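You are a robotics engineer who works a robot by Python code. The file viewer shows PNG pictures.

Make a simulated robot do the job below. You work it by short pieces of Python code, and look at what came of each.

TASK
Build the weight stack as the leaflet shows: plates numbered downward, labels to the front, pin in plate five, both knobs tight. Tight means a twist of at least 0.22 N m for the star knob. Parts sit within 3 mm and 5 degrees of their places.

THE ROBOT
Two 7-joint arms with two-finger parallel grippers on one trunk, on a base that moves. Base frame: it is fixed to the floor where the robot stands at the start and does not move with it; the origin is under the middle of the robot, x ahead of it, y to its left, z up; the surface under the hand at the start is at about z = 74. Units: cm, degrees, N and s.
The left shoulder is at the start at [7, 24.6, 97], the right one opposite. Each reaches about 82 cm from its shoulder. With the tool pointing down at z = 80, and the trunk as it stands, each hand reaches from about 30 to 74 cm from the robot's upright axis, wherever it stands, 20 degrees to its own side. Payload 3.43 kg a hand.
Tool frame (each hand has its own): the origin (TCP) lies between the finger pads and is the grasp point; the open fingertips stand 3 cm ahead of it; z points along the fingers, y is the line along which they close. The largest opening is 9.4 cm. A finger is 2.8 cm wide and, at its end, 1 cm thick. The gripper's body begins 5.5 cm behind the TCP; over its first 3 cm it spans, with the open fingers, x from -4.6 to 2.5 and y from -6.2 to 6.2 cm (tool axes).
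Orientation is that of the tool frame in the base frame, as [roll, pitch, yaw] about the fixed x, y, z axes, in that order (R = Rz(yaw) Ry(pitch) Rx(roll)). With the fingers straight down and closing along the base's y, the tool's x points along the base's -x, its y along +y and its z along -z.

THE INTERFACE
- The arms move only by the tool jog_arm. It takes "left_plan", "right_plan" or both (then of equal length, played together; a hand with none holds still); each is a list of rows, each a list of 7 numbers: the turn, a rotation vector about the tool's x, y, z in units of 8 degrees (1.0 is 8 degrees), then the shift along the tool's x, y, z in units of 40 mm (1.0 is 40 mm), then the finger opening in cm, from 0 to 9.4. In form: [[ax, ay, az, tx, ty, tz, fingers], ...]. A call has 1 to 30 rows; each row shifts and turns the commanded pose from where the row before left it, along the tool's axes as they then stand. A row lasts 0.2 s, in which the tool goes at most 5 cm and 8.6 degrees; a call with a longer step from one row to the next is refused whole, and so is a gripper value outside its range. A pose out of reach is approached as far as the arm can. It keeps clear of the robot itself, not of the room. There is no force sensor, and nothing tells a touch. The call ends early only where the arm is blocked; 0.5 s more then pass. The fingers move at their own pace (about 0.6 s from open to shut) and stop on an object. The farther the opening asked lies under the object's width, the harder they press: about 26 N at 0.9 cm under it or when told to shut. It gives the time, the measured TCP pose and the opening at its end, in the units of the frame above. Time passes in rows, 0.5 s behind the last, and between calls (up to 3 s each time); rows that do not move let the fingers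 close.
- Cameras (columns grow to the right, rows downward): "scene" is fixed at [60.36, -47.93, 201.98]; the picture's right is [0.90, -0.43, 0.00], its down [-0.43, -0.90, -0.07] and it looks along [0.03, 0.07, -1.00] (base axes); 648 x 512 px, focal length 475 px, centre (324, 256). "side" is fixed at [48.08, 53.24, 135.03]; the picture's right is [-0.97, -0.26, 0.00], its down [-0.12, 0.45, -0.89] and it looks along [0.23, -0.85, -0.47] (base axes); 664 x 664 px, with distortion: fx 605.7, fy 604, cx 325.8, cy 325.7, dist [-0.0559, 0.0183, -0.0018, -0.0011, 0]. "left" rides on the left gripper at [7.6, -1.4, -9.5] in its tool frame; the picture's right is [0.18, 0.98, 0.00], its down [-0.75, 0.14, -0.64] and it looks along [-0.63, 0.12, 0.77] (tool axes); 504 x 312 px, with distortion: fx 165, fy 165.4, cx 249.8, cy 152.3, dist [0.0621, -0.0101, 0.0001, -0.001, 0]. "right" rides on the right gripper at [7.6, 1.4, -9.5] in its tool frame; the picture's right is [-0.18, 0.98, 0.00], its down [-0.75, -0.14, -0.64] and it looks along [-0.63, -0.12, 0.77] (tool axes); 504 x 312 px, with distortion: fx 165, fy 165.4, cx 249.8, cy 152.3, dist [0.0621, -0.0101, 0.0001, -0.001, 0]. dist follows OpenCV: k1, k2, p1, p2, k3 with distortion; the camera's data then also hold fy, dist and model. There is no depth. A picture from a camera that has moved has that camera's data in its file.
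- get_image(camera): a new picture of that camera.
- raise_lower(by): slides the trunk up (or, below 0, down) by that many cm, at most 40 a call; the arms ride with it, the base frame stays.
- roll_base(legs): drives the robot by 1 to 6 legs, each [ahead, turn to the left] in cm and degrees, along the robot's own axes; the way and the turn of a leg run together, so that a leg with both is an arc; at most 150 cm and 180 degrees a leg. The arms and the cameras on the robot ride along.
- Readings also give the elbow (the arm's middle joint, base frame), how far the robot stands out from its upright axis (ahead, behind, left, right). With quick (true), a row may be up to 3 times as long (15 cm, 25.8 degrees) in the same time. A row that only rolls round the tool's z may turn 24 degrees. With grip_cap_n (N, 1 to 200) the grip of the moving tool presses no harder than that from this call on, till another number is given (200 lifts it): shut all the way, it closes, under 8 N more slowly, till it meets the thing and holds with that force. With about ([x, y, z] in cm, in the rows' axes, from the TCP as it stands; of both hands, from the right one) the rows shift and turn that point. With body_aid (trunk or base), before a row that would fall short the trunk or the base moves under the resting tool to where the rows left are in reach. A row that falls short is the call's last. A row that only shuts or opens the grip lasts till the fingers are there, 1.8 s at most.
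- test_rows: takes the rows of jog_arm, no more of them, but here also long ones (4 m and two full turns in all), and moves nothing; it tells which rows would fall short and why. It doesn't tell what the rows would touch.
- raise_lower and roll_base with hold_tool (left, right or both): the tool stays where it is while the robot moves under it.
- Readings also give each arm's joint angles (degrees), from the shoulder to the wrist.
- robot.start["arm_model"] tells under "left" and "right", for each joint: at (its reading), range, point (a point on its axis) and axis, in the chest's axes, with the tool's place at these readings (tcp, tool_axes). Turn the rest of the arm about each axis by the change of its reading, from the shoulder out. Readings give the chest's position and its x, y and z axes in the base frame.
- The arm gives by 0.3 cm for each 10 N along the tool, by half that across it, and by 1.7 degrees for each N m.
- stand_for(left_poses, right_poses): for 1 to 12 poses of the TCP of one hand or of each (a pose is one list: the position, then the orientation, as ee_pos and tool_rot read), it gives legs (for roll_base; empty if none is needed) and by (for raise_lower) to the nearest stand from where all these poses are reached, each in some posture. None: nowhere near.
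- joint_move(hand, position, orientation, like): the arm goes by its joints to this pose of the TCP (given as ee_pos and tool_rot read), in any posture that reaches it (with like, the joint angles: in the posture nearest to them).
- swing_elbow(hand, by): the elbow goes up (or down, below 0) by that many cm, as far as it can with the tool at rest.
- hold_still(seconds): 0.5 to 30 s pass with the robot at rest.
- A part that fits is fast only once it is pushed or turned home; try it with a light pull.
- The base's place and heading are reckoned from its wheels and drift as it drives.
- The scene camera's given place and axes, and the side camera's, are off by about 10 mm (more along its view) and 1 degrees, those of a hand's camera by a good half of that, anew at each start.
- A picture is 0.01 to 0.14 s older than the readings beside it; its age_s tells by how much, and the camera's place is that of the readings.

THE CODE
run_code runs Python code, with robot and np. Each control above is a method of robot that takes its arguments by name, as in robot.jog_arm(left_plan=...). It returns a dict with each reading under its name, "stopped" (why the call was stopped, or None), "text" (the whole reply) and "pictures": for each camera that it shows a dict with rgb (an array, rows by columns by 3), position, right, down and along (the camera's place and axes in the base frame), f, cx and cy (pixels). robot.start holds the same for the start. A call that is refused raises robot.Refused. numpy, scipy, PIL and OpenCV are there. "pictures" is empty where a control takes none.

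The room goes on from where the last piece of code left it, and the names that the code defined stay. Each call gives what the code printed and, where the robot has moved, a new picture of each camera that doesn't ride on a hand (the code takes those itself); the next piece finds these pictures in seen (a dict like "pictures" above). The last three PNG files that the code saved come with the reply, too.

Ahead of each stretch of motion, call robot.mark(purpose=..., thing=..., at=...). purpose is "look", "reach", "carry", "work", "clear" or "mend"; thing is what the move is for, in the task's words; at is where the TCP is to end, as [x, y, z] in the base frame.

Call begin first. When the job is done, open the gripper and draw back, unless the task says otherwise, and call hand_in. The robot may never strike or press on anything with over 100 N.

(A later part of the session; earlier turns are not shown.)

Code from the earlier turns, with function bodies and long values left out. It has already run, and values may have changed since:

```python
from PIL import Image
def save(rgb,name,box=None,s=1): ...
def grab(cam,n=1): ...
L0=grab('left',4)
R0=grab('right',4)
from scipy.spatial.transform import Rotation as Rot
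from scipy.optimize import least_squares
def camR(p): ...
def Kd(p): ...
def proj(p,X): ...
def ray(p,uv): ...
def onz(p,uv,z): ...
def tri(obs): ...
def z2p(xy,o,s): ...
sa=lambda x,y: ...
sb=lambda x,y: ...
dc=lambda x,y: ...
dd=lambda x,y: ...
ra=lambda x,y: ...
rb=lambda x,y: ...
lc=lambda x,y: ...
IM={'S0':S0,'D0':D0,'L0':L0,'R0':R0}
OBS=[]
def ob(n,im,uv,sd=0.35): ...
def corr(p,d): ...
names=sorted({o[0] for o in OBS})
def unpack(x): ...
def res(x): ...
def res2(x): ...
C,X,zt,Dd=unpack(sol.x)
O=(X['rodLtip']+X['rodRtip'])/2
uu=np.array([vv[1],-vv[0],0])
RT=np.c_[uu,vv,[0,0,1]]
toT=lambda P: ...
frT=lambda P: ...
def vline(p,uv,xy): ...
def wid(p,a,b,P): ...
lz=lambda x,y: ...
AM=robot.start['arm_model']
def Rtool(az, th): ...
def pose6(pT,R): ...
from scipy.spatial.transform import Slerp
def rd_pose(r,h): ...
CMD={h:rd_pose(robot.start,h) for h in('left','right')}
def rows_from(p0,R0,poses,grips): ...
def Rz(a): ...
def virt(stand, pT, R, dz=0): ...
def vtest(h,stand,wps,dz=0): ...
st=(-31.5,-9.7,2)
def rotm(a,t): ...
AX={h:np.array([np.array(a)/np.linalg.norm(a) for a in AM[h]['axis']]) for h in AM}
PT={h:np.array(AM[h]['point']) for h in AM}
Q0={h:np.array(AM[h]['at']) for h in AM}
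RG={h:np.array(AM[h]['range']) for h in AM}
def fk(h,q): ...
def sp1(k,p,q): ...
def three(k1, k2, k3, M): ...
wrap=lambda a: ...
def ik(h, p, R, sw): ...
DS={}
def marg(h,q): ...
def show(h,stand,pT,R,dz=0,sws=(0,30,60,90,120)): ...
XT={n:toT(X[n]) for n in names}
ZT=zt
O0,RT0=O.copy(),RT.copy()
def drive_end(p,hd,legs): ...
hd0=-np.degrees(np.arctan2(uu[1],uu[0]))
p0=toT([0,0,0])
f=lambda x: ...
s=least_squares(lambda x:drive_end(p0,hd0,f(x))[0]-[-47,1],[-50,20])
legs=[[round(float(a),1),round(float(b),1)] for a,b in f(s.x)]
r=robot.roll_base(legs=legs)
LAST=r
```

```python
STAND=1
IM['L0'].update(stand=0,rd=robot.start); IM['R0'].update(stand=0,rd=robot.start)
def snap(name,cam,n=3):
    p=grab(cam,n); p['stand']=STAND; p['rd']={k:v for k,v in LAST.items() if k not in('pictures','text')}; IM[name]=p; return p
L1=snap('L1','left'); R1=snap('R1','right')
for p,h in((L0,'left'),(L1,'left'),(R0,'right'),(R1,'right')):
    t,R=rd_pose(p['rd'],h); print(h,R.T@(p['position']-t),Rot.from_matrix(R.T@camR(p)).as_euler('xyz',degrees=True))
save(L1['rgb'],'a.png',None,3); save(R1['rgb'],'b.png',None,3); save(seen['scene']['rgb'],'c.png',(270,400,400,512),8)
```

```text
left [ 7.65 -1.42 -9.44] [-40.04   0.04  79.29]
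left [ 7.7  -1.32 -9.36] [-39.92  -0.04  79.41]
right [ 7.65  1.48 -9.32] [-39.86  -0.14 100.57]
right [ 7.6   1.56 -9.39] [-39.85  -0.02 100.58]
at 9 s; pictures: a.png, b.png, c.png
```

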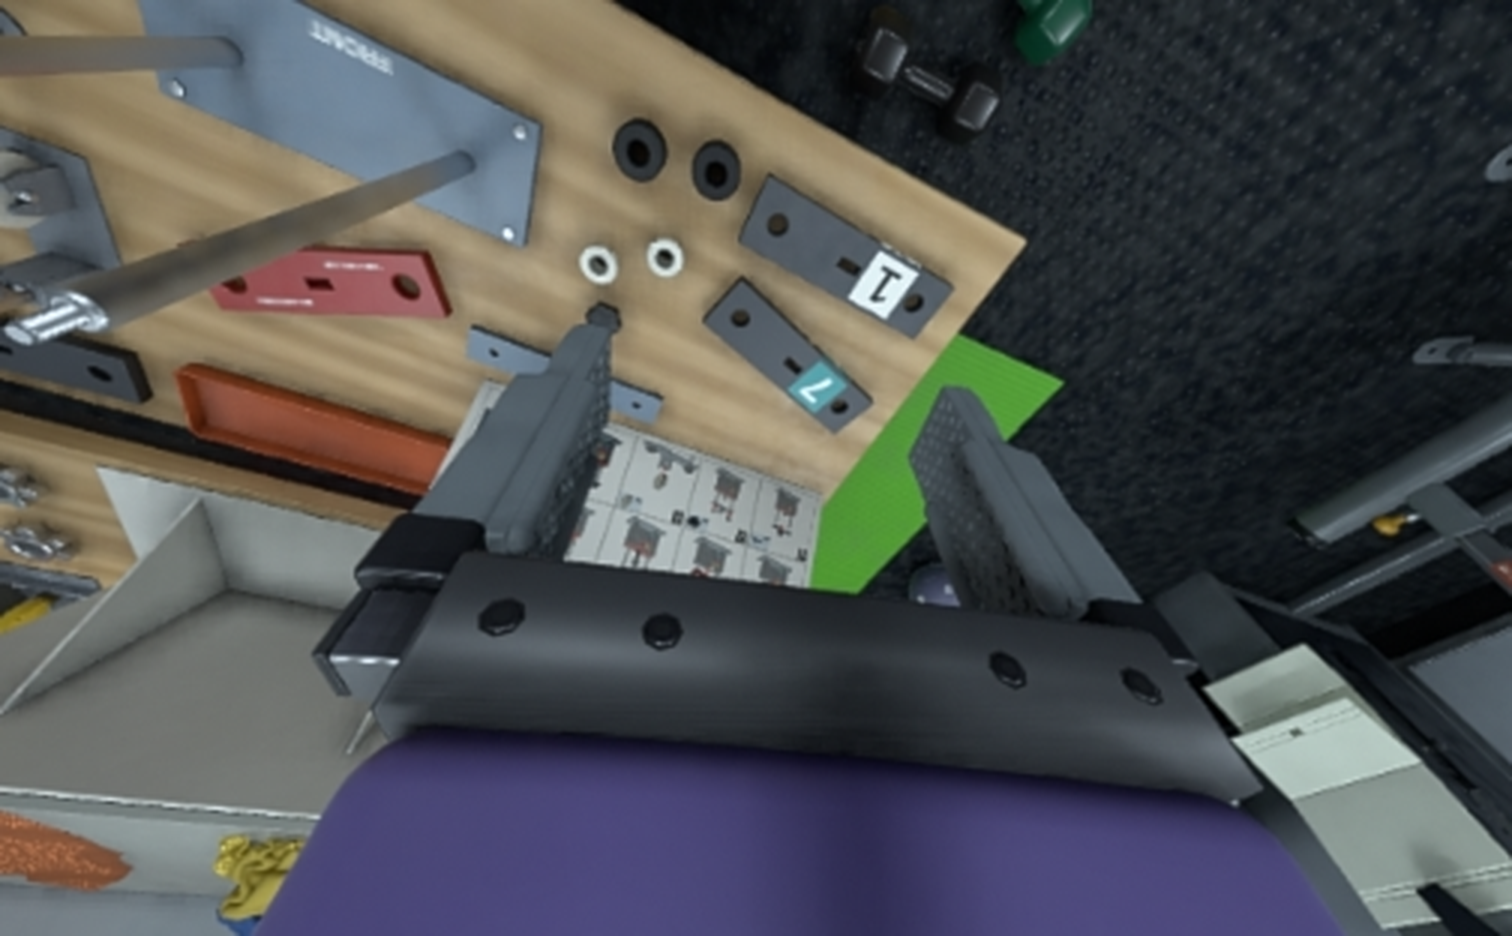

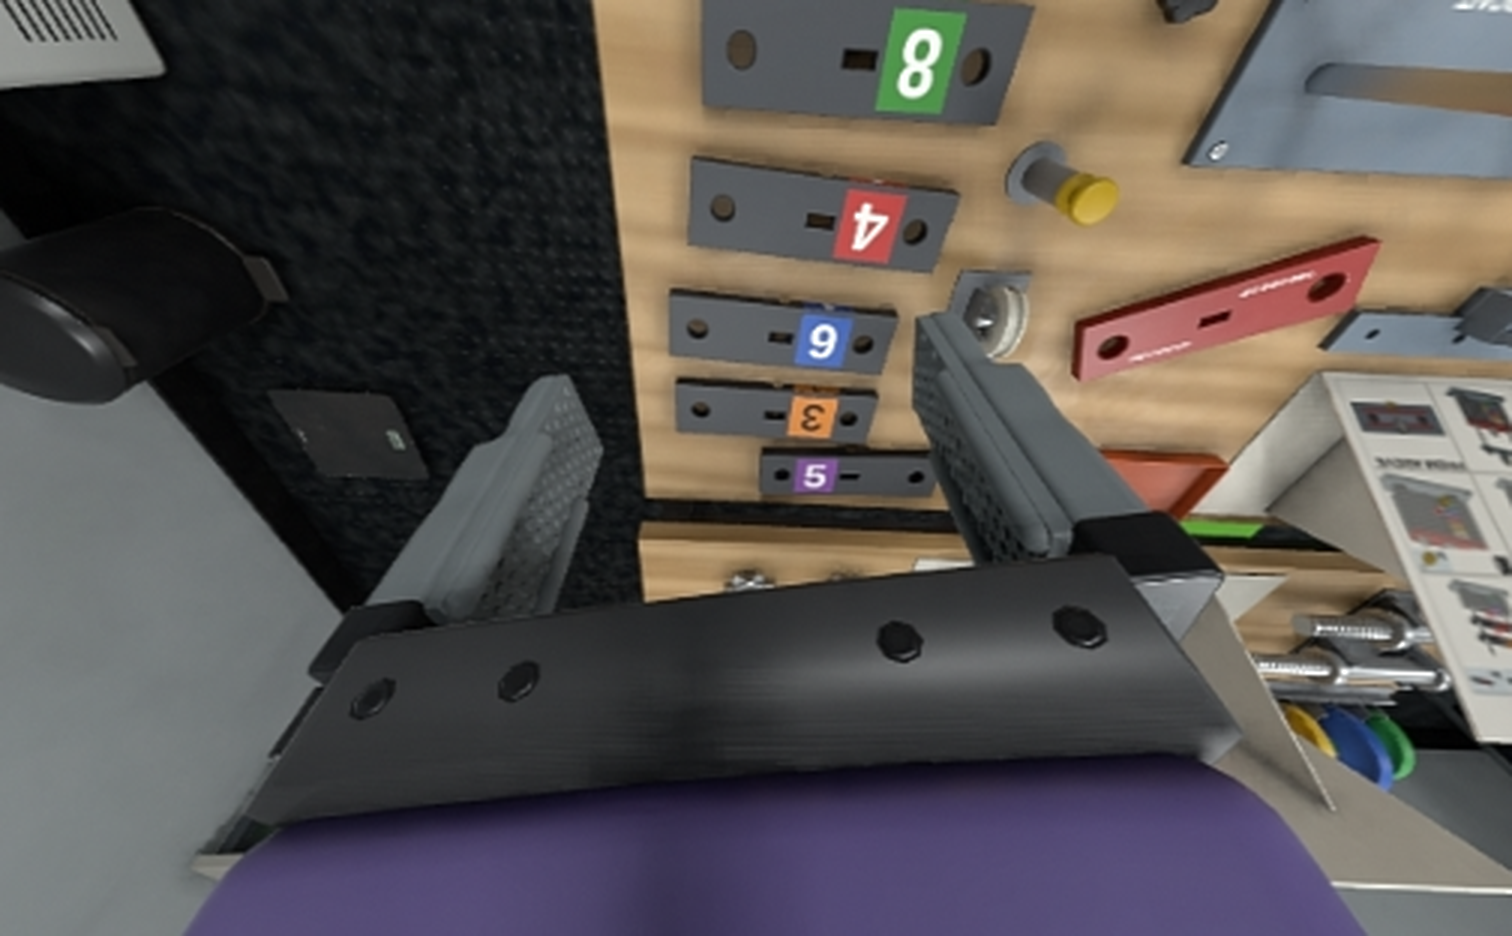

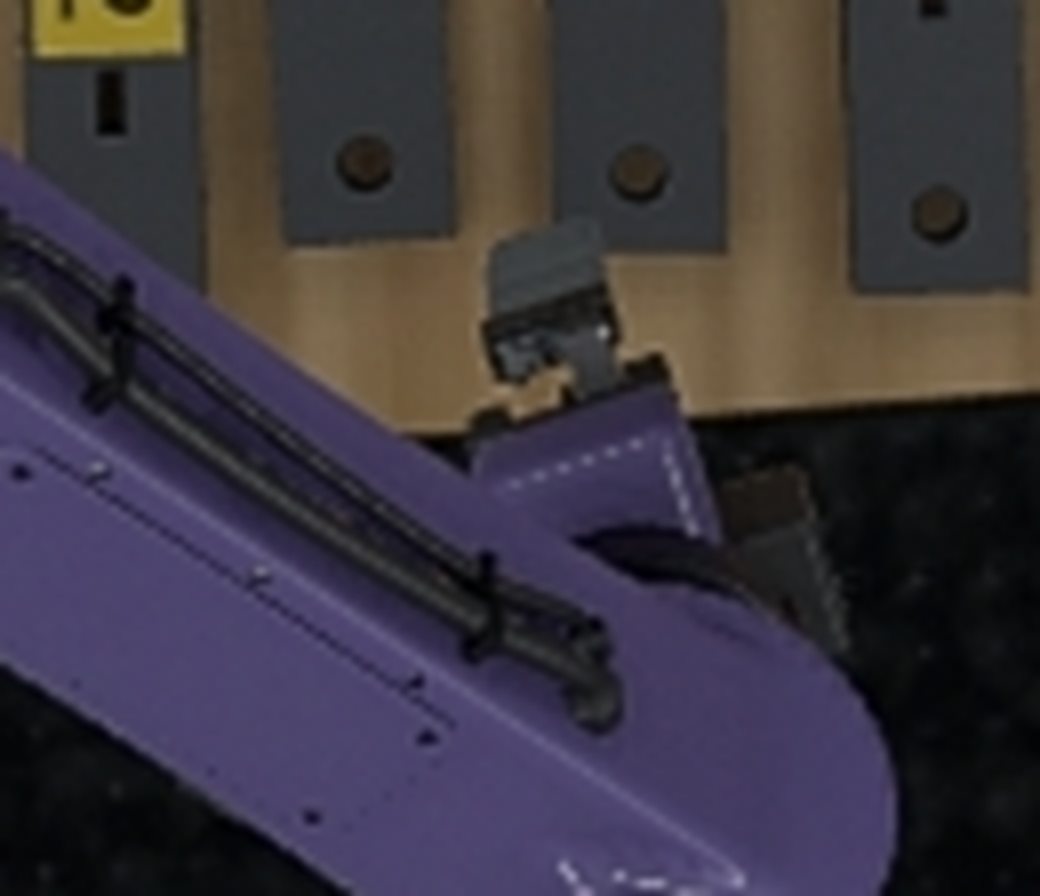

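```python
from scipy.ndimage import map_coordinates, gaussian_filter
from PIL import ImageDraw
# ---------- frames
def stand_from(O,RT): return np.array([O[0],O[1],np.degrees(np.arctan2(RT[1,0],RT[0,0]))])
ST={0:stand_from(O0,RT0),1:stand_from(O0,RT0)}
CC={'scene':C['S0'].copy(),'side':C['D0'].copy(),'left':C['L0'].copy(),'right':C['R0'].copy()}
DI={}
def camT(p,st=None,cc=None,di=None):
    cam=p['cam']; s=(ST[p.get('stand',0) if cam in('left','right') else 0] if st is None else st); cc=CC[cam] if cc is None else cc
    R=p.setdefault('_R',camR(p)) if '_R' not in p else p['_R']; d=cc if di is None else cc+di
    M=rotm(np.array([0,0,1.]),np.radians(s[2])).T; q={k:p[k] for k in('f','cx','cy','fy','dist','rgb') if k in p}
    q['position']=M@(p['position']+R@d[:3]-[s[0],s[1],0]); R2=M@R@Rot.from_rotvec(np.radians(d[3:])).as_matrix(); q['right'],q['down'],q['along']=R2.T; return q
def cT(n): return camT(IM[n],di=DI.get(n))
def setstand(k):
    global O,RT,STAND
    STAND=k; O=np.array([ST[k][0],ST[k][1],0]); RT=Rz(ST[k][2])
# ---------- outline fitting
def circ(c,r,n=40,ax=None):
    t=np.linspace(0,2*np.pi,n,endpoint=False); e=np.eye(3) if ax is None else ax
    d=np.outer(np.cos(t),e[:,0])+np.outer(np.sin(t),e[:,1]); tg=-np.outer(np.sin(t),e[:,0])+np.outer(np.cos(t),e[:,1]); return c+r*d,tg
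def rect(c,a,b,ax,n=10):
    s=np.linspace(-.8,.8,n); e1,e2=ax[:,0],ax[:,1]
    P=np.vstack([c+a*e1+np.outer(s*b,e2),c+b*e2-np.outer(s*a,e1),c-a*e1-np.outer(s*b,e2),c-b*e2+np.outer(s*a,e1)])
    return P,np.repeat([e2,-e1,-e2,e1],n,0)
def samp(img,xy): return np.stack([map_coordinates(img[...,k],[xy[...,1],xy[...,0]],order=3,mode='nearest',prefilter=False) for k in range(3)],-1)
def fimg(q):
    from scipy.ndimage import spline_filter
    a=np.sqrt(q['rgb'].astype(float)+8)*16; return np.stack([spline_filter(gaussian_filter(a[...,k],.5)) for k in range(3)],-1)
def grad(img,xy,n): return np.linalg.norm(samp(img,xy+.5*n)-samp(img,xy-.5*n),axis=-1)
def fitfeat(q,cont,c,R=3,img=None,init=None,clip=22):
    img=fimg(q) if img is None else img; P,tg=cont; uv=proj(q,P); t=proj(q,P+.01*tg)-uv; n=np.c_[t[:,1],-t[:,0]]; n/=np.linalg.norm(n,axis=1)[:,None]
    c2=proj(q,c)[0]; n*=np.sign(((uv-c2)*n).sum(1).mean())
    d=np.zeros(2) if init is None else np.array(init)-c2
    g=np.arange(-R,R+.01,.5); G=np.stack(np.meshgrid(g,g),-1).reshape(-1,2)+d
    sc=np.tanh(grad(img,uv[None]+G[:,None],n[None])/clip).mean(1); d=G[sc.argmax()]; dr=0
    for w in(1.3,.9):
        s=np.linspace(-w,w,27); gm=grad(img,(uv+d+dr*n)[:,None]+s[None,:,None]*n[:,None],n[:,None]); k=gm.argmax(1); ok=(k>0)&(k<26)&(gm.max(1)>5)
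        if ok.sum()<10: return None
        o=s[k][ok]; A=np.c_[n[ok],np.ones(ok.sum())]; x=least_squares(lambda x:A@x-o,np.zeros(3),loss='cauchy',f_scale=.25).x; d=d+x[:2]; dr+=x[2]
    e=A@x-o; return dict(uv=c2+d,d=d,dr=dr,q=float((abs(e)<.4).sum()/len(P)),cont=uv+d+dr*n,sc=sc.max())
def overlay(q,items,name,box=None,s=3):
    im=Image.fromarray(q['rgb']); box=box or (0,0,im.width,im.height); im=im.crop(box); im=im.resize((int(im.width*s),int(im.height*s)),Image.BICUBIC); D=ImageDraw.Draw(im)
    for it in items:
        pts_,col=it if isinstance(it,tuple) else (it,'lime')
        for x,y in (np.atleast_2d(pts_)+.5-box[:2])*s: D.ellipse([x-1.5,y-1.5,x+.8,y+.8],fill=col)
    im.save(name)
# ---------- world model
PL={}
for i in range(1,9):
    a,b=XT[f'p{i}a'],XT[f'p{i}b']
    if i==5: a,b=b,a
    d=a-b; PL[i]=np.array([*((a+b)/2)[:2],np.degrees(np.arctan2(-d[0],d[1]))])
d=XT['redL']-XT['redR']; PL['red']=np.array([*((XT['redL']+XT['redR'])/2)[:2],np.degrees(np.arctan2(-d[0],d[1]))])
G={'zt':ZT,'zred':XT['redL'][2],'lab':3.82,'labu':0.}
FP={n:XT[n].copy() for n in('bump1','bump2','bush1','bush2','knobL','knobR','barL','barR','pin','stem')}
G.update(su=4.,sv=11.24,zs=XT['scrFL'][2],ztip=106.5)
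def P3(n,PL=None,G=None,FP=None):
    PL=PL or globals()['PL']; G=G or globals()['G']; FP=FP or globals()['FP']
    if n in FP: return FP[n]
    if n[:3]=='scr': return np.array([G['su']*(1 if n[3]=='B' else -1),G['sv']*(1 if n[4]=='L' else -1),G['zs']])
    if n[:3]=='rod': return np.array([0,7.5 if n[3]=='L' else -7.5,G['ztip']])
    k='red' if n[:3]=='red' else int(n[1]); f=n[-1]; u,v,a=PL[k]; c,s=np.cos(np.radians(a)),np.sin(np.radians(a))
    x,y={'a':(0,7.5),'b':(0,-7.5),'L':(0,7.5),'R':(0,-7.5),'l':(G['labu'],G['lab']),'s':(0,0)}[f]
    return np.array([u+c*x-s*y,v+s*x+c*y,G['zred'] if k=='red' else G['zt']])
def contour(n):
    c=P3(n)
    if n[0]=='p' and n!='pin':
        ax=Rz(PL[int(n[1])][2]); return {'l':lambda:rect(c,2.42,2.22,ax),'s':lambda:rect(c,.5,1.05,ax)}.get(n[-1],lambda:circ(c,.9))()
    if n[:3]=='red': return rect(c,.5,1.05,Rz(PL['red'][2])) if n[-1]=='s' else circ(c,1.15)
    return circ(c,{'bump':.9,'bush':1.6,'barL':.45,'barR':.45,'pin':1.25}[n[:4]])
OB={}
for n,im,uv,sd in OBS:
    if n in('p5a','p5b'): n={'p5a':'p5b','p5b':'p5a'}[n]
    OB.setdefault(im,{})[n]=(uv,sd)
def auto(im,feats,R=3,sd=.2,qmin=.6,verbose=True):
    q=cT(im); img=fimg(q); out=[]; H,W=q['rgb'].shape[:2]; msg=[]
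    for n in feats:
        c=P3(n); u=proj(q,c)[0]
        if (c-q['position'])@q['along']<2 or not(6<u[0]<W-6 and 6<u[1]<H-6): continue
        f=fitfeat(q,contour(n),c,R,img)
        if f and f['q']>=qmin: OB.setdefault(im,{})[n]=(f['uv'],sd*(1 if n[-1]=='l' else 1.4)); out.append(f['cont']); msg.append(f"{n}{f['d'].round(1)}r{f['dr']:.1f}q{f['q']:.1f}")
    if verbose: print(im,' '.join(msg))
    return out
def BA(verbose=True):
    hims=[k for k in OB if IM[k]['cam'] in('left','right')]
    keys=[('CC',k) for k in CC]+[('ST',k) for k in ST]+[('PL',k) for k in PL]+[('G',k) for k in G]+[('FP',k) for k in FP]+[('DI',k) for k in hims]
    for k in hims: DI.setdefault(k,np.zeros(6))
    D={'CC':CC,'ST':ST,'PL':PL,'G':G,'FP':FP,'DI':DI}; x0=np.concatenate([np.atleast_1d(D[a][k]) for a,k in keys]).astype(float); idx={}; i=0
    for a,k in keys: m=np.size(D[a][k]); idx[a,k]=slice(i,i+m); i+=m
    def un(x):
        E={a:{} for a in D}
        for a,k in keys: E[a][k]=x[idx[a,k]] if a!='G' else x[idx[a,k]][0]
        return E
    def rim(E,im):
        p=IM[im]; hand=p['cam'] in('left','right'); q=camT(p,E['ST'][p['stand'] if hand else 0],E['CC'][p['cam']],E['DI'].get(im)); o=OB[im]
        r=((proj(q,[P3(n,E['PL'],E['G'],E['FP']) for n in o])-[v[0] for v in o.values()])/np.array([v[1] for v in o.values()])[:,None]).ravel()
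        r=np.sign(r)*np.sqrt(9*np.log1p(r*r/9))
        for xy,uvs,sd in LINES.get(im,[]):
            rr=ray(q,uvs); w=np.array(xy)-q['position'][:2]; h=np.linalg.norm(rr[:,:2],axis=1); r=np.r_[r,(rr[:,0]*w[1]-rr[:,1]*w[0])/h/(np.linalg.norm(w)/h)*q['f']/sd]
        return r
    def rest(E,x):
        r=[E['CC'][c]/(np.array([.7,.7,1.5,.7,.7,.7]) if c in('scene','side') else .35) for c in CC]+[E['DI'][k]/np.array([.05]*3+[.06]*3) for k in hims]+[(x-x0)/30]
        r.append([(E['FP'][a][2]-E['FP'][b][2])/.01 for a,b in(('bump1','bump2'),('bush1','bush2'),('knobL','knobR'),('barL','barR'))]+[(np.linalg.norm(E['FP']['barL']-E['FP']['barR'])-15)/.01])
        return np.concatenate(r)
    def f(x): E=un(x); return np.concatenate([rim(E,im) for im in OB]+[rest(E,x)])
    def uses(im,a,k):
        p=IM[im]; hand=p['cam'] in('left','right')
        if a=='CC': return k==p['cam']
        if a=='ST': return k==(p['stand'] if hand else 0)
        if a=='DI': return k==im
        if a=='FP': return k in OB[im]
        if a=='PL': return any(n.startswith('red' if k=='red' else f'p{k}') for n in OB[im])
        return True
    x=x0.copy()
    for it in range(8):
        E=un(x); parts=[rim(E,im) for im in OB]+[rest(E,x)]; off=np.cumsum([0]+[len(p) for p in parts]); r=np.concatenate(parts); J=np.zeros((len(r),len(x)))
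        for a,k in keys:
            for j in range(idx[a,k].start,idx[a,k].stop):
                y=x.copy(); y[j]+=1e-4; E2=un(y); J[off[-2]:,j]=(rest(E2,y)-parts[-1])/1e-4
                for m,im in enumerate(OB):
                    if uses(im,a,k): J[off[m]:off[m+1],j]=(rim(E2,im)-parts[m])/1e-4
        dx=np.linalg.lstsq(J,-r,rcond=None)[0]; al=1
        while (f(x+al*dx)**2).sum()>(r**2).sum() and al>.01: al/=2
        x=x+al*dx
        if abs(dx).max()<.003: break
    E=un(x); sdv=np.sqrt(np.diag(np.linalg.inv(J.T@J)))
    for a,k in keys: D[a][k]=np.array(E[a][k]) if a!='G' else float(E[a][k])
    setstand(STAND)
    if verbose:
        print('chi2',round((f(x)**2).sum()),'of',len(r)-len(x))
        for k in('left','right'): print(k,CC[k],'sd',sdv[idx['CC',k]])
        print('stand',ST[STAND],'sd',sdv[idx['ST',STAND]],{k:round(v,2) for k,v in G.items()},'sd zt %.2f'%sdv[idx['G','zt']][0])
        for im in OB:
            q=cT(im); bad=[(n,(proj(q,P3(n))[0]-v[0]).round(1).tolist()) for n,v in OB[im].items() if np.linalg.norm(proj(q,P3(n))[0]-v[0])>3*v[1]]
            if bad: print('  outliers',im,bad)
LINES={}
h3=lambda x,y:z2p((x,y),(0,0),3)
OB['L1']={n:(h3(*v),.5) for n,v in dict(scrFL=(519,132),scrBL=(508,234),scrBR=(178,89),bump2=(639,152),bump1=(716,173),bush2=(598,265),bush1=(665,258),p1b=(778,224),p1a=(913,302),p7b=(740,318),p7a=(839,407),redL=(405,287),barR=(494,353),barL=(636,406)).items()}
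OB['R1']={n:(h3(*v),.5) for n,v in dict(p8b=(741,50),p8a=(976,67),p4b=(722,207),p4a=(914,231),p6b=(697,328),p6a=(862,344),p3b=(701,409),p3a=(848,418),p5a=(782,475),p5b=(916,478),redR=(1112,346),redL=(1326,287),scrBR=(1218,150),pin=(1097,201),barR=(1372,334)).items()}
BA()
ALLF=[f'p{i}{c}' for i in range(1,9) for c in 'abl']+['redL','redR','reds','bump1','bump2','bush1','bush2']
o1=auto('L1',ALLF,1.5); o2=auto('R1',ALLF,1.5); o3=auto('S0',ALLF,1.5)
overlay(cT('L1'),o1,'a.png',(0,0,330,170),4); overlay(cT('R1'),o2,'b.png',(200,0,504,180),4)
```

```text
chi2 49 of 289
left [-0.27 -0.07 -0.23  0.65 -0.4   0.15] sd [0.25 0.26 0.25 0.19 0.17 0.17]
right [ 0.42 -0.12  0.11 -0.07  0.58 -0.1 ] sd [0.25 0.26 0.25 0.15 0.14 0.15]
stand [ 60.07 -38.73 -22.38] sd [0.25 0.25 0.23] {'zt': 75.41, 'zred': 75.44, 'lab': 3.82, 'labu': -0.0, 'su': 4.02, 'sv': 11.22, 'zs': 75.23, 'ztip': 106.39} sd zt 0.25
L1 p1a[-0.3 -0. ]r-0.1q0.8 p1b[0. 0.]r0.0q1.0 p1l[-0.1  0.2]r0.1q1.0 p5b[-0.5 -0.7]r-0.4q1.0 p7a[-0.3 -0.2]r-0.1q0.9 p7b[-0.1 -0.1]r-0.1q1.0 p7l[-0.  -0.1]r0.0q0.8 redL[ 0.  -0.3]r-0.1q1.0 redR[-0.3 -0.5]r0.1q0.6 reds[-0.2 -0.2]r-0.1q0.9 bump1[0.3 0.3]r-0.2q1.0 bump2[-0.   0.3]r-0.2q1.0 bush1[ 0.  -0.2]r-0.1q0.9 bush2[ 0.  -0.1]r0.0q1.0
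R1 p3a[-0.1  0. ]r-0.3q1.0 p3b[-0.  -0.2]r-0.1q1.0 p3l[-0.2  0.3]r0.0q0.9 p4a[-0.1  0.1]r0.0q1.0 p4b[0.1 0. ]r0.2q1.0 p4l[-0.1  0.5]r0.1q0.9 p5a[-0.2  0. ]r-0.4q1.0 p5b[-0.2 -0.1]r-0.3q1.0 p5l[ 0.1 -0.9]r0.1q0.7 p6a[-0.1 -0. ]r-0.0q1.0 p6b[-0.   0.1]r0.1q1.0 p6l[-0.2  0.4]r0.0q0.9 p8a[-0.1  0.3]r0.0q0.9 p8b[0.2 0.2]r0.3q1.0 p8l[0.1 0.4]r-0.0q1.0 redL[-0.1  0.2]r-0.1q1.0 redR[-0.1  0.1]r-0.0q1.0 reds[-0.1  0.4]r-0.2q0.8
S0 p1a[0.1 0.3]r-0.0q0.8 p1b[0. 0.]r-0.1q1.0 p1l[-0.1  0.2]r0.1q1.0 p2a[-0.1  0.1]r0.1q1.0 p2b[-0.1  0.1]r0.1q1.0 p2l[0.  0.6]r0.2q1.0 p3a[0.1 0. ]r0.3q1.0 p3b[-0.   0.2]r0.2q1.0 p3l[0.2 0.5]r0.1q1.0 p4a[0.  0.2]r0.2q1.0 p4b[-0.1 -0. ]r0.3q1.0 p4l[0.  0.3]r0.2q0.9 p5a[-0.   0.2]r0.2q1.0 p5b[-0.1  0.1]r0.3q1.0 p5l[0.3 0.4]r0.1q0.9 p6a[0.  0.2]r0.3q1.0 p6b[0.1 0.1]r0.2q1.0 p6l[0.1 0.3]r0.1q1.0 p7a[-0.1  0.2]r-0.1q1.0 p7b[0.  0.1]r0.0q1.0 p7l[-0.   0.1]r0.1q0.9 p8a[-0.1  0.1]r0.2q1.0 p8b[-0.2 -0.1]r0.1q1.0 p8l[-0.   0.3]r0.1q1.0 redL[-0.1 -0. ]r0.1q0.9 redR[-0.1 -0.1]r0.2q1.0 reds[0.1 0.1]r-0.2q1.0 bump1[-0.1 -0.1]r-0.1q1.0 bump2[0.1 0.1]r-0.2q1.0 bush1[0.1 0.1]r-0.1q1.0 bush2[0. 0.]r-0.0q1.0
at 9 s; pictures: a.png, b.png
```

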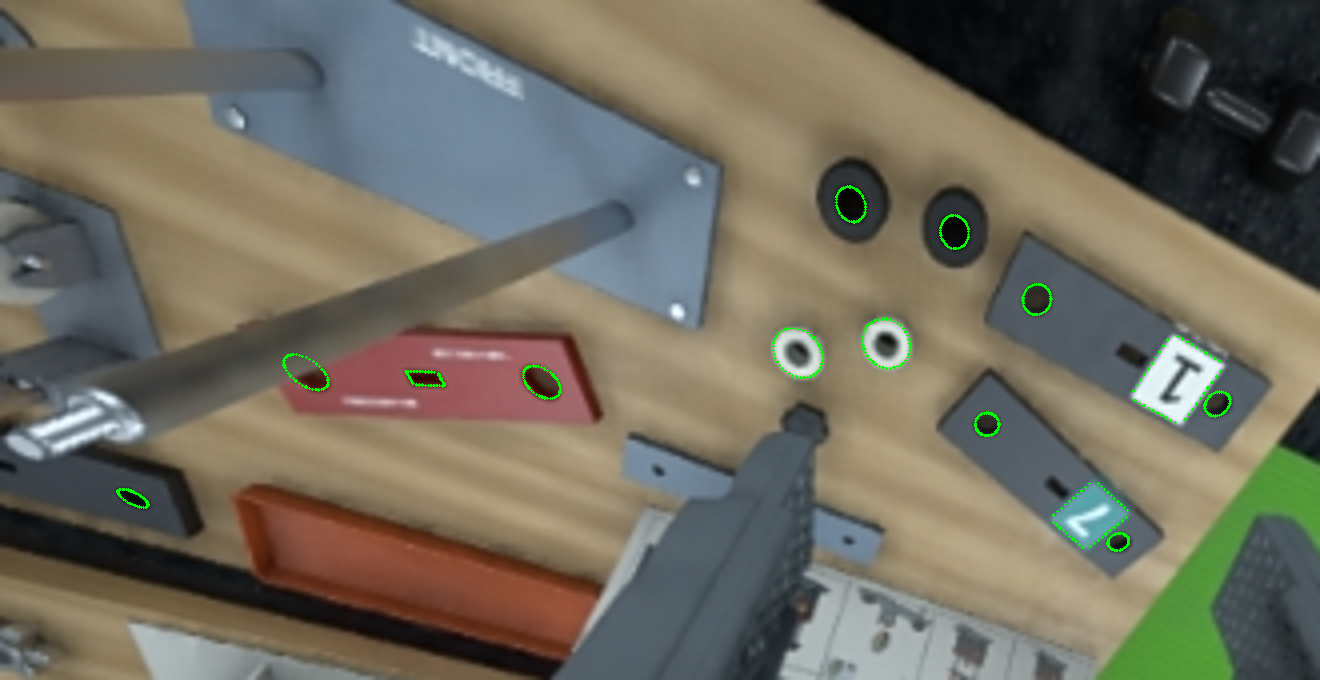

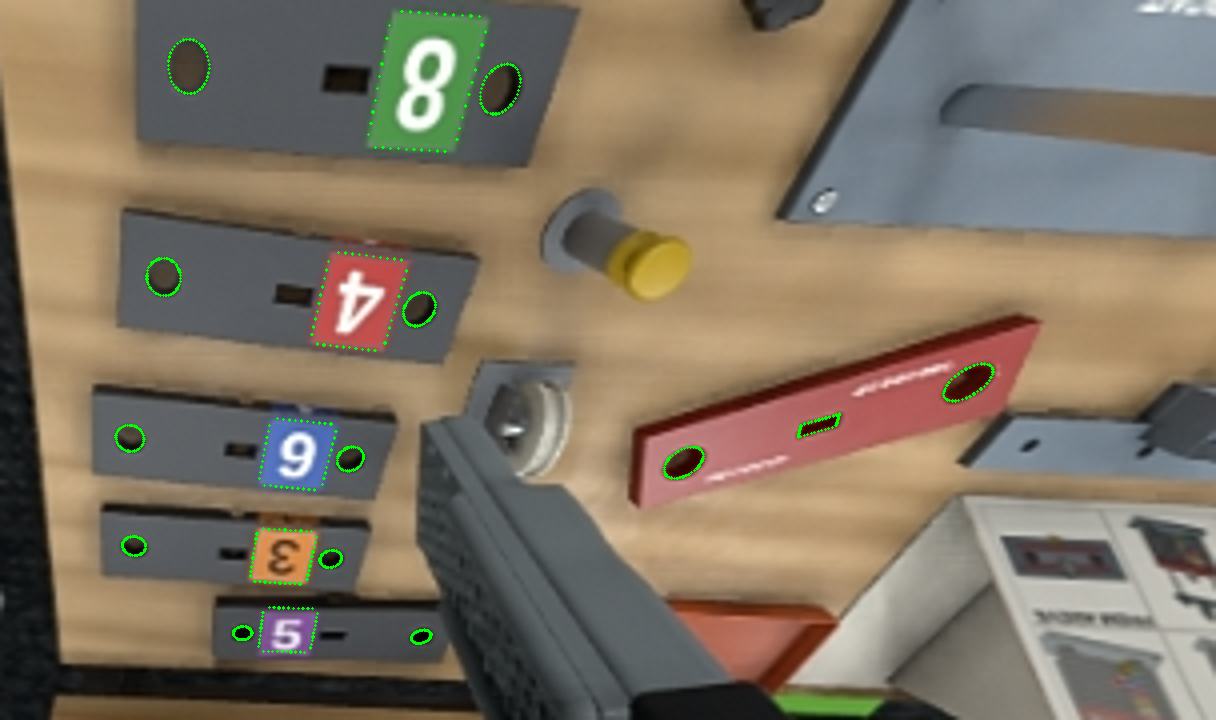

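```python
def fimg(q):
    from scipy.ndimage import spline_filter
    a=np.sqrt(q['rgb'].astype(float)@[.299,.587,.114]+8)*16*1.7; return spline_filter(gaussian_filter(a,.5))
def grad(img,xy,n):
    s=lambda p:map_coordinates(img,[p[...,1],p[...,0]],order=3,mode='nearest',prefilter=False); return abs(s(xy+.5*n)-s(xy-.5*n))
for im in('L1','R1','S0'):
    for n in [n for n in OB[im] if n[-1]=='l']: del OB[im][n]
ALLF=[f'p{i}{c}' for i in range(1,9) for c in 'ab']+['p1l','p2l','p3l','p7l','p8l','redL','redR','reds','bump1','bump2','bush1','bush2']
for im in('L1','R1','S0','D0','R0','L0'):
    fs=[n for n in ALLF if n in OB[im] or (n[-1]=='l' and (n[:2]+'a') in OB[im] and im!='L0' and not(im=='R0' and n=='p8l'))]
    auto(im,fs,1,qmin=.8,verbose=False)
OB['L1'].pop('redR',None); OB['L1'].pop('p5b',None)
h4=lambda x,y,o=(0,0):z2p((x,y),o,4)
LINES['L1']=[((0,7.5),[h4(24,442),h4(150,(366+428)/2+2),h4(500,(243+280)/2)][:1],.5)]
BA()
def cur(h,r=None):
    t,R=rd_pose(r or LAST,h); return toT(t),RT.T@R
def mkpath(p0,R0,g0,wps,win=.4):
    ts=[0];Ps=[p0];Rs=[R0];Gs=[g0]
    for w in wps:
        p,R,g,v=w[:4]; p=Ps[-1] if p is None else np.array(p,float); R=Rs[-1] if R is None else R; g=Gs[-1] if g is None else g
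        a=np.degrees(Rot.from_matrix(Rs[-1].T@R).magnitude()); ts.append(ts[-1]+max(np.linalg.norm(p-Ps[-1])/v,a/(w[4] if len(w)>4 else 38),.05)); Ps.append(p);Rs.append(R);Gs.append(g)
    n=int(np.ceil((ts[-1]+win)/.2-1e-6)); T=ts[-1]; k=T/(n*.2-win); sl=Slerp(ts,Rot.from_matrix(Rs)); Ps=np.array(Ps); out=[];gs=[]
    for i in range(1,n+1):
        tt=np.clip((i*.2-np.linspace(0,win,11))*k,0,T)
        out.append((np.array([np.interp(tt,ts,Ps[:,j]).mean() for j in range(3)]),sl(tt).mean().as_matrix())); gs.append(float(np.interp(min(i*.2*k,T),ts,Gs)))
    return out,gs
GR={'left':9.4,'right':9.4}
def plan(h,wps,win=.4,start=None):
    p,R=start or cur(h); ps,gs=mkpath(p,R,GR[h],wps,win); return rows_from(p,R,ps,gs)
def azth(R):
    az=np.degrees(np.arctan2(-R[0,1],R[1,1]))+180; az=np.degrees(np.arctan2(R[0,1],-R[1,1])); return az
def rep(h):
    p,R=cur(h); print(h,'T',p,'z-axis',R[:,2].round(3),'y-axis',R[:,1].round(3),'w',LAST[h+'_width'],'q',LAST[h+'_joint angles'],'elb',toT(LAST[h+'_elbow']).round(0))
def run(**pl):
    global LAST
    kw={k:pl.pop(k) for k in list(pl) if k not in('left','right')}
    n=max(len(v) for v in pl.values())
    for h in pl: pl[h]=pl[h]+[[0.]*6+[pl[h][-1][6]]]*(n-len(pl[h]))
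    for i in range(0,n,30):
        LAST=robot.jog_arm(**{h+'_plan':v[i:i+30] for h,v in pl.items()},**kw)
        for h in pl: GR[h]=pl[h][min(i+29,n-1)][6]
        extra=[l for l in LAST['text'].split('\n') if not l.startswith(('clock','left_','right_','trunk tr','robot x','stands out','chest'))]
        if extra: print('!!',extra)
        if LAST['stopped'] or any('short' in e or 'blocked' in e for e in extra): print('STOPPED',LAST['stopped']); break
    print('rows',n,'t',LAST['clock'],'chest z',LAST['chest position'][2])
    for h in pl: rep(h)
    return LAST
def test(**pl):
    t=robot.test_rows(**{h+'_plan':v[:30] for h,v in pl.items()})['text']; print('test',[len(v) for v in pl.values()],t); return 'would fall short' not in t
def go(h,wps,win=.4,**kw):
    rows=plan(h,wps,win)
    if 'would fall short' in (t:=robot.test_rows(**{h+'_plan':rows[:30]})['text']): raise RuntimeError(t)
    return run(**{h:rows},**kw)
def mark(pur,thing,pT): robot.mark(purpose=pur,thing=thing,at=[round(float(v),1) for v in frT(pT)])
def here():
    c=toT(LAST['chest position']); return (c[0],c[1],LAST['robot x, y, heading'][2]-ST[STAND][2]),c[2]-96.89
def showh(h,pT,R,sws=(0,20,40,60,90)): s,dz=here(); show(h,s,pT,R,dz,sws)
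print(here()); ZB=G['zt']-1.45
def bump_tcp(c,az,th,zb,up=.6):
    R=Rtool(az,th); return np.array([c[0],c[1],zb+up])-R@np.array([-1.4,0,3.]),R
pb,Rb=bump_tcp(FP['bump1'],-70,55,ZB); print(pb,FP['bump1'])
showh('left',pb,Rb); showh('left',[-1,-6.5,111],Rtool(-45,55)); showh('left',[-1,-6.5,78.5],Rtool(-45,55))
rows=plan('left',[(pb+[-1,3,7],Rb,6.2,20)]); test(left=rows)
```

```text
chi2 63 of 318
left [-0.24 -0.03 -0.23  0.74 -0.4   0.09] sd [0.25 0.25 0.24 0.13 0.15 0.16]
right [ 0.4  -0.15  0.08 -0.07  0.57 -0.11] sd [0.24 0.25 0.25 0.12 0.13 0.15]
stand [ 60.06 -38.73 -22.37] sd [0.24 0.24 0.22] {'zt': 75.4, 'zred': 75.41, 'lab': 3.76, 'labu': 0.04, 'su': 4.02, 'sv': 11.22, 'zs': 75.22, 'ztip': 106.37} sd zt 0.24
((np.float64(-46.94913152754193), np.float64(0.8409882108654281), np.float64(13.865631617121398)), np.float64(13.310000000000002))
[-8.59 27.53 77.41] [-8.03 25.98 76.3 ]
left [-8.59 27.53 77.41] d=42.0
    0 [118.  11.  -6. 107.  95. -66.  30.] elb [34. 30. 11.]
    20 [118.  28.   5. 107.  72. -50.  32.] elb [31. 38.  9.]
    40 [ 114.   45.   18.  107. -157.   37. -153.] elb [28. 44.  6.]
    40 [114.  45.  18. 107.  42. -37.  46.] elb [28. 44.  6.]
    60 [100.  60.  39. 107.   2. -33.  74.] elb [23. 49.  1.]
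    90 [ 43.  68. 107. 107. 112.  47. -92.] elb [17. 50. -9.]
    90 [ 43.  68. 107. 107. -43. -47. 112.] elb [17. 50. -9.]
left [-1, -6.5, 111] d=42.2
    0 [ 169.  -11.   46.  107. -111.   12.  -82.] elb [14. 17. 27.]
    0 [169. -11.  46. 107.  75. -12. 104.] elb [14. 17. 27.]
    20 [156.  -0.  55. 107. 121.   8.  36.] elb [20. 22. 26.]
    20 [ 156.   -0.   55.  107.  -56.   -8. -140.] elb [20. 22. 26.]
    40 [141.   8.  66. 107.  85.  25.  50.] elb [26. 26. 22.]
    40 [ 141.    8.   66.  107.  -82.  -25. -118.] elb [26. 26. 22.]
    60 [125.  13.  80. 107.  69.  42.  43.] elb [31. 28. 16.]
    60 [ 125.   13.   80.  107.  -89.  -42. -115.] elb [31. 28. 16.]
    90 [ 99.  12. 102. 107.  48.  68.  26.] elb [35. 28.  5.]
    90 [  99.   12.  102.  107.  -95.  -68. -117.] elb [35. 28.  5.]
left [-1, -6.5, 78.5] d=45.5
    40 [106. -14.  40.  98. -14.  37. 128.] elb [34. 16.  6.]
    60 [ 95.  -2.  51.  98.  -5.  37. 101.] elb [36. 21.  1.]
    90 [74.  9. 70. 98.  4. 41. 62.] elb [35. 27. -9.]
    90 [  74.    9.   70.   98. -155.  -41.  -97.] elb [35. 27. -9.]
test [17] every row is in reach
at 9 s; pictures: scene, side
```

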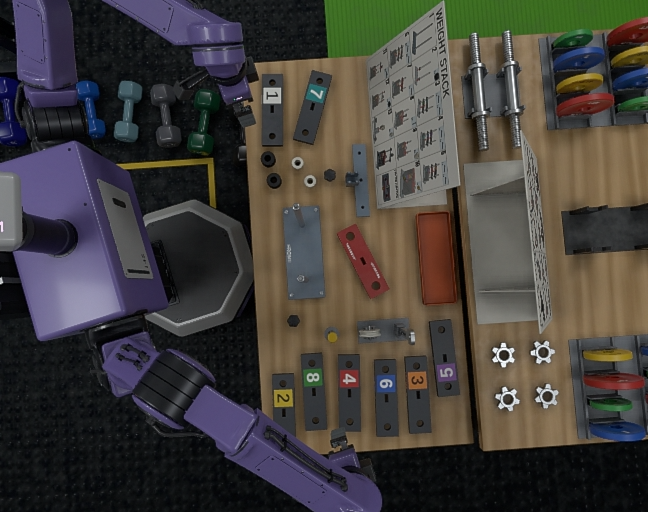

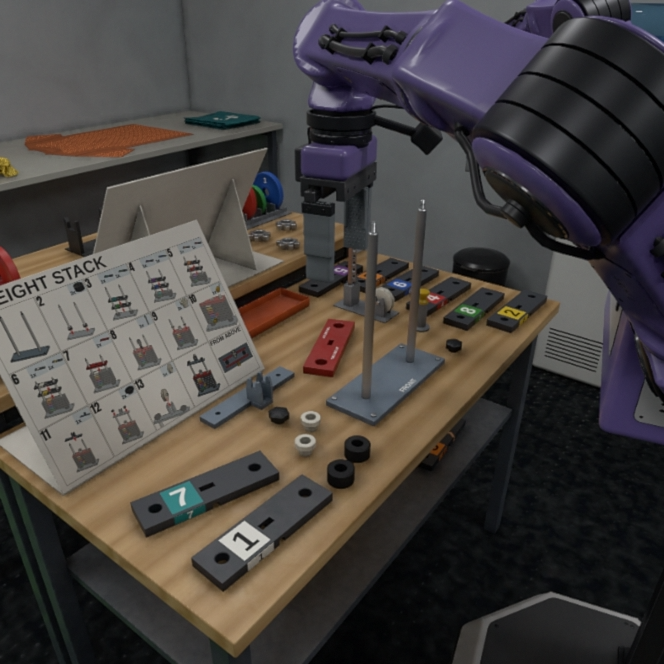

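```python
mark('reach','bumper',pb)
run(left=rows); print('wanted',pb+[-1,3,7],Rb[:,2],Rb[:,1])
snap('L2','left'); o=auto('L2',['bump1','bump2','bush1','bush2','p1b','p7b','redL','redR','p4a','p8a','barR'],4)
q=cT('L2'); overlay(q,o+[(proj(q,[P3(n) for n in('scrFL','scrBL','scrFR','scrBR')]),'red')],'a.png')
```

```text
!! ["left joints allow a turn about the tool's z of: [70.0, -290.0]"]
rows 17 t 12.9 chest z 110.2
left T [-9.55 30.32 84.22] z-axis [ 0.28 -0.77 -0.57] y-axis [-0.94 -0.34  0.  ] w 6.2 q [104.0, 74.6, 48.9, 113.5, 136.6, 44.9, -101.7] elb [-43.  55. 111.]
wanted [-9.59 30.53 84.41] [ 0.28 -0.77 -0.57] [-0.94 -0.34  0.  ]
L2 bump1[ 3.3 -2.7]r-0.2q1.0 bump2[ 3.  -2.3]r-0.3q1.0 bush1[ 3.1 -2.5]r-0.2q1.0 bush2[ 3.1 -2.3]r-0.1q0.9 p1b[ 4.  -2.5]r-0.2q0.6 p7b[ 3.8 -2.7]r-0.1q0.9
at 13 s; pictures: scene, side, a.png
```

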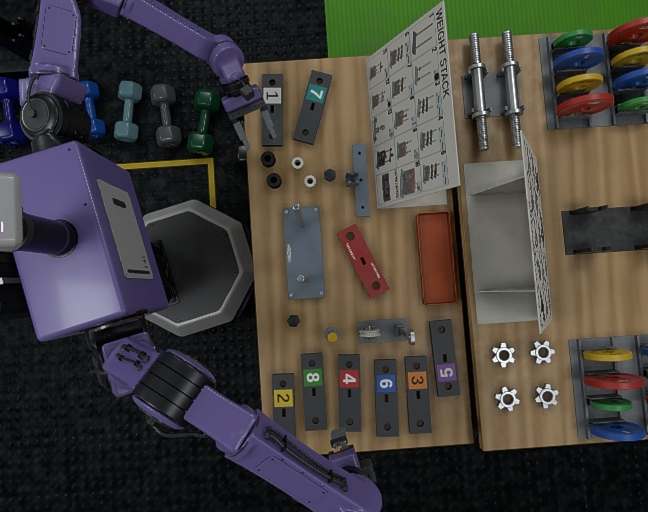

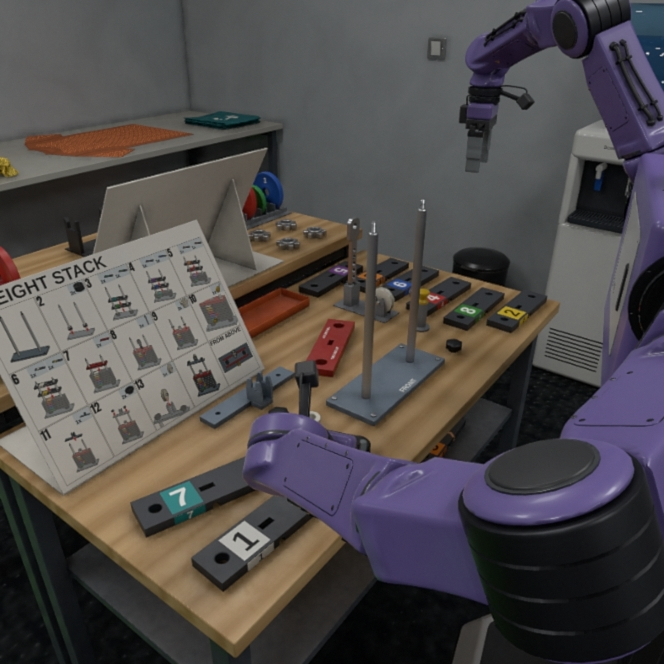

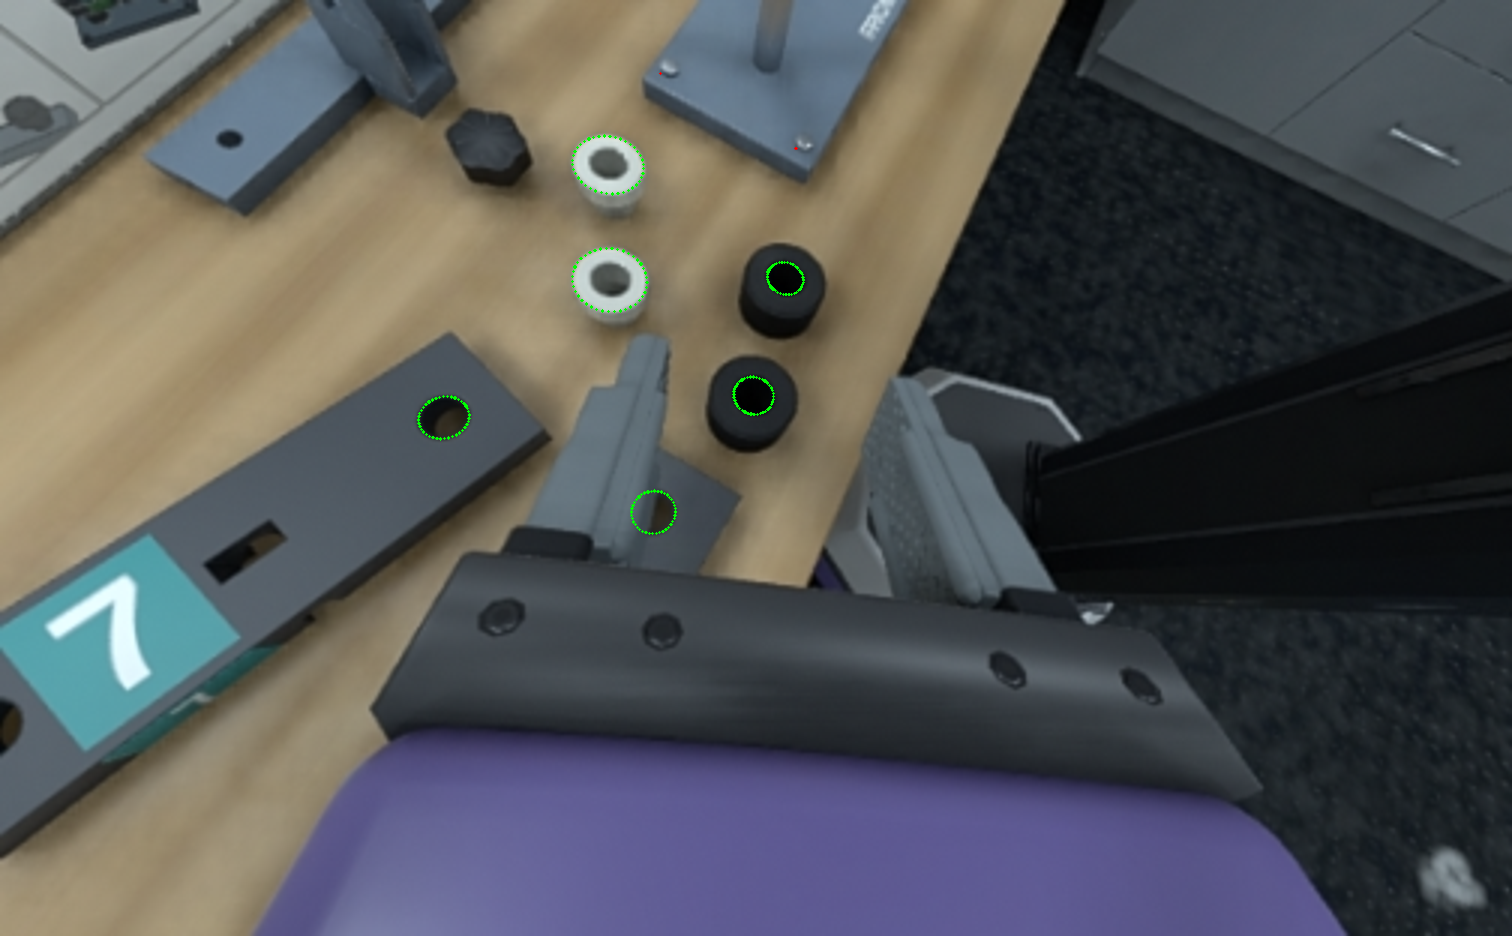

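```python
OB['L2'].pop('p1b',None)
OB['L2'].update({n:(h3(*v),.5) for n,v in dict(scrBL=(669,69),scrFL=(804,144),barL=(229,138),knobL=(486,141)).items()})
OB['L2']['knobL']=(OB['L2']['knobL'][0],1)
BA(); print(DI['L2'],FP['bump1'],FP['bump2'])
S=grab('scene',4); D=grab('side',4)
save(S['rgb'],'a.png',(190,20,300,170),8); save(D['rgb'],'b.png',(230,340,400,510),7)
```

```text
chi2 69 of 342
left [-0.55  0.01 -0.34  0.76 -0.38  0.07] sd [0.13 0.11 0.21 0.12 0.12 0.14]
right [ 0.16 -0.03  0.02 -0.07  0.56 -0.12] sd [0.14 0.17 0.24 0.12 0.12 0.13]
stand [ 60.   -39.   -22.32] sd [0.11 0.13 0.2 ] {'zt': 75.53, 'zred': 75.55, 'lab': 3.76, 'labu': 0.04, 'su': 4.02, 'sv': 11.22, 'zs': 75.36, 'ztip': 106.51} sd zt 0.20
[-0.01  0.    0.01  0.01  0.   -0.02] [-8.01 25.95 76.45] [-6.74 19.94 76.45]
at 13 s; pictures: a.png, b.png
```

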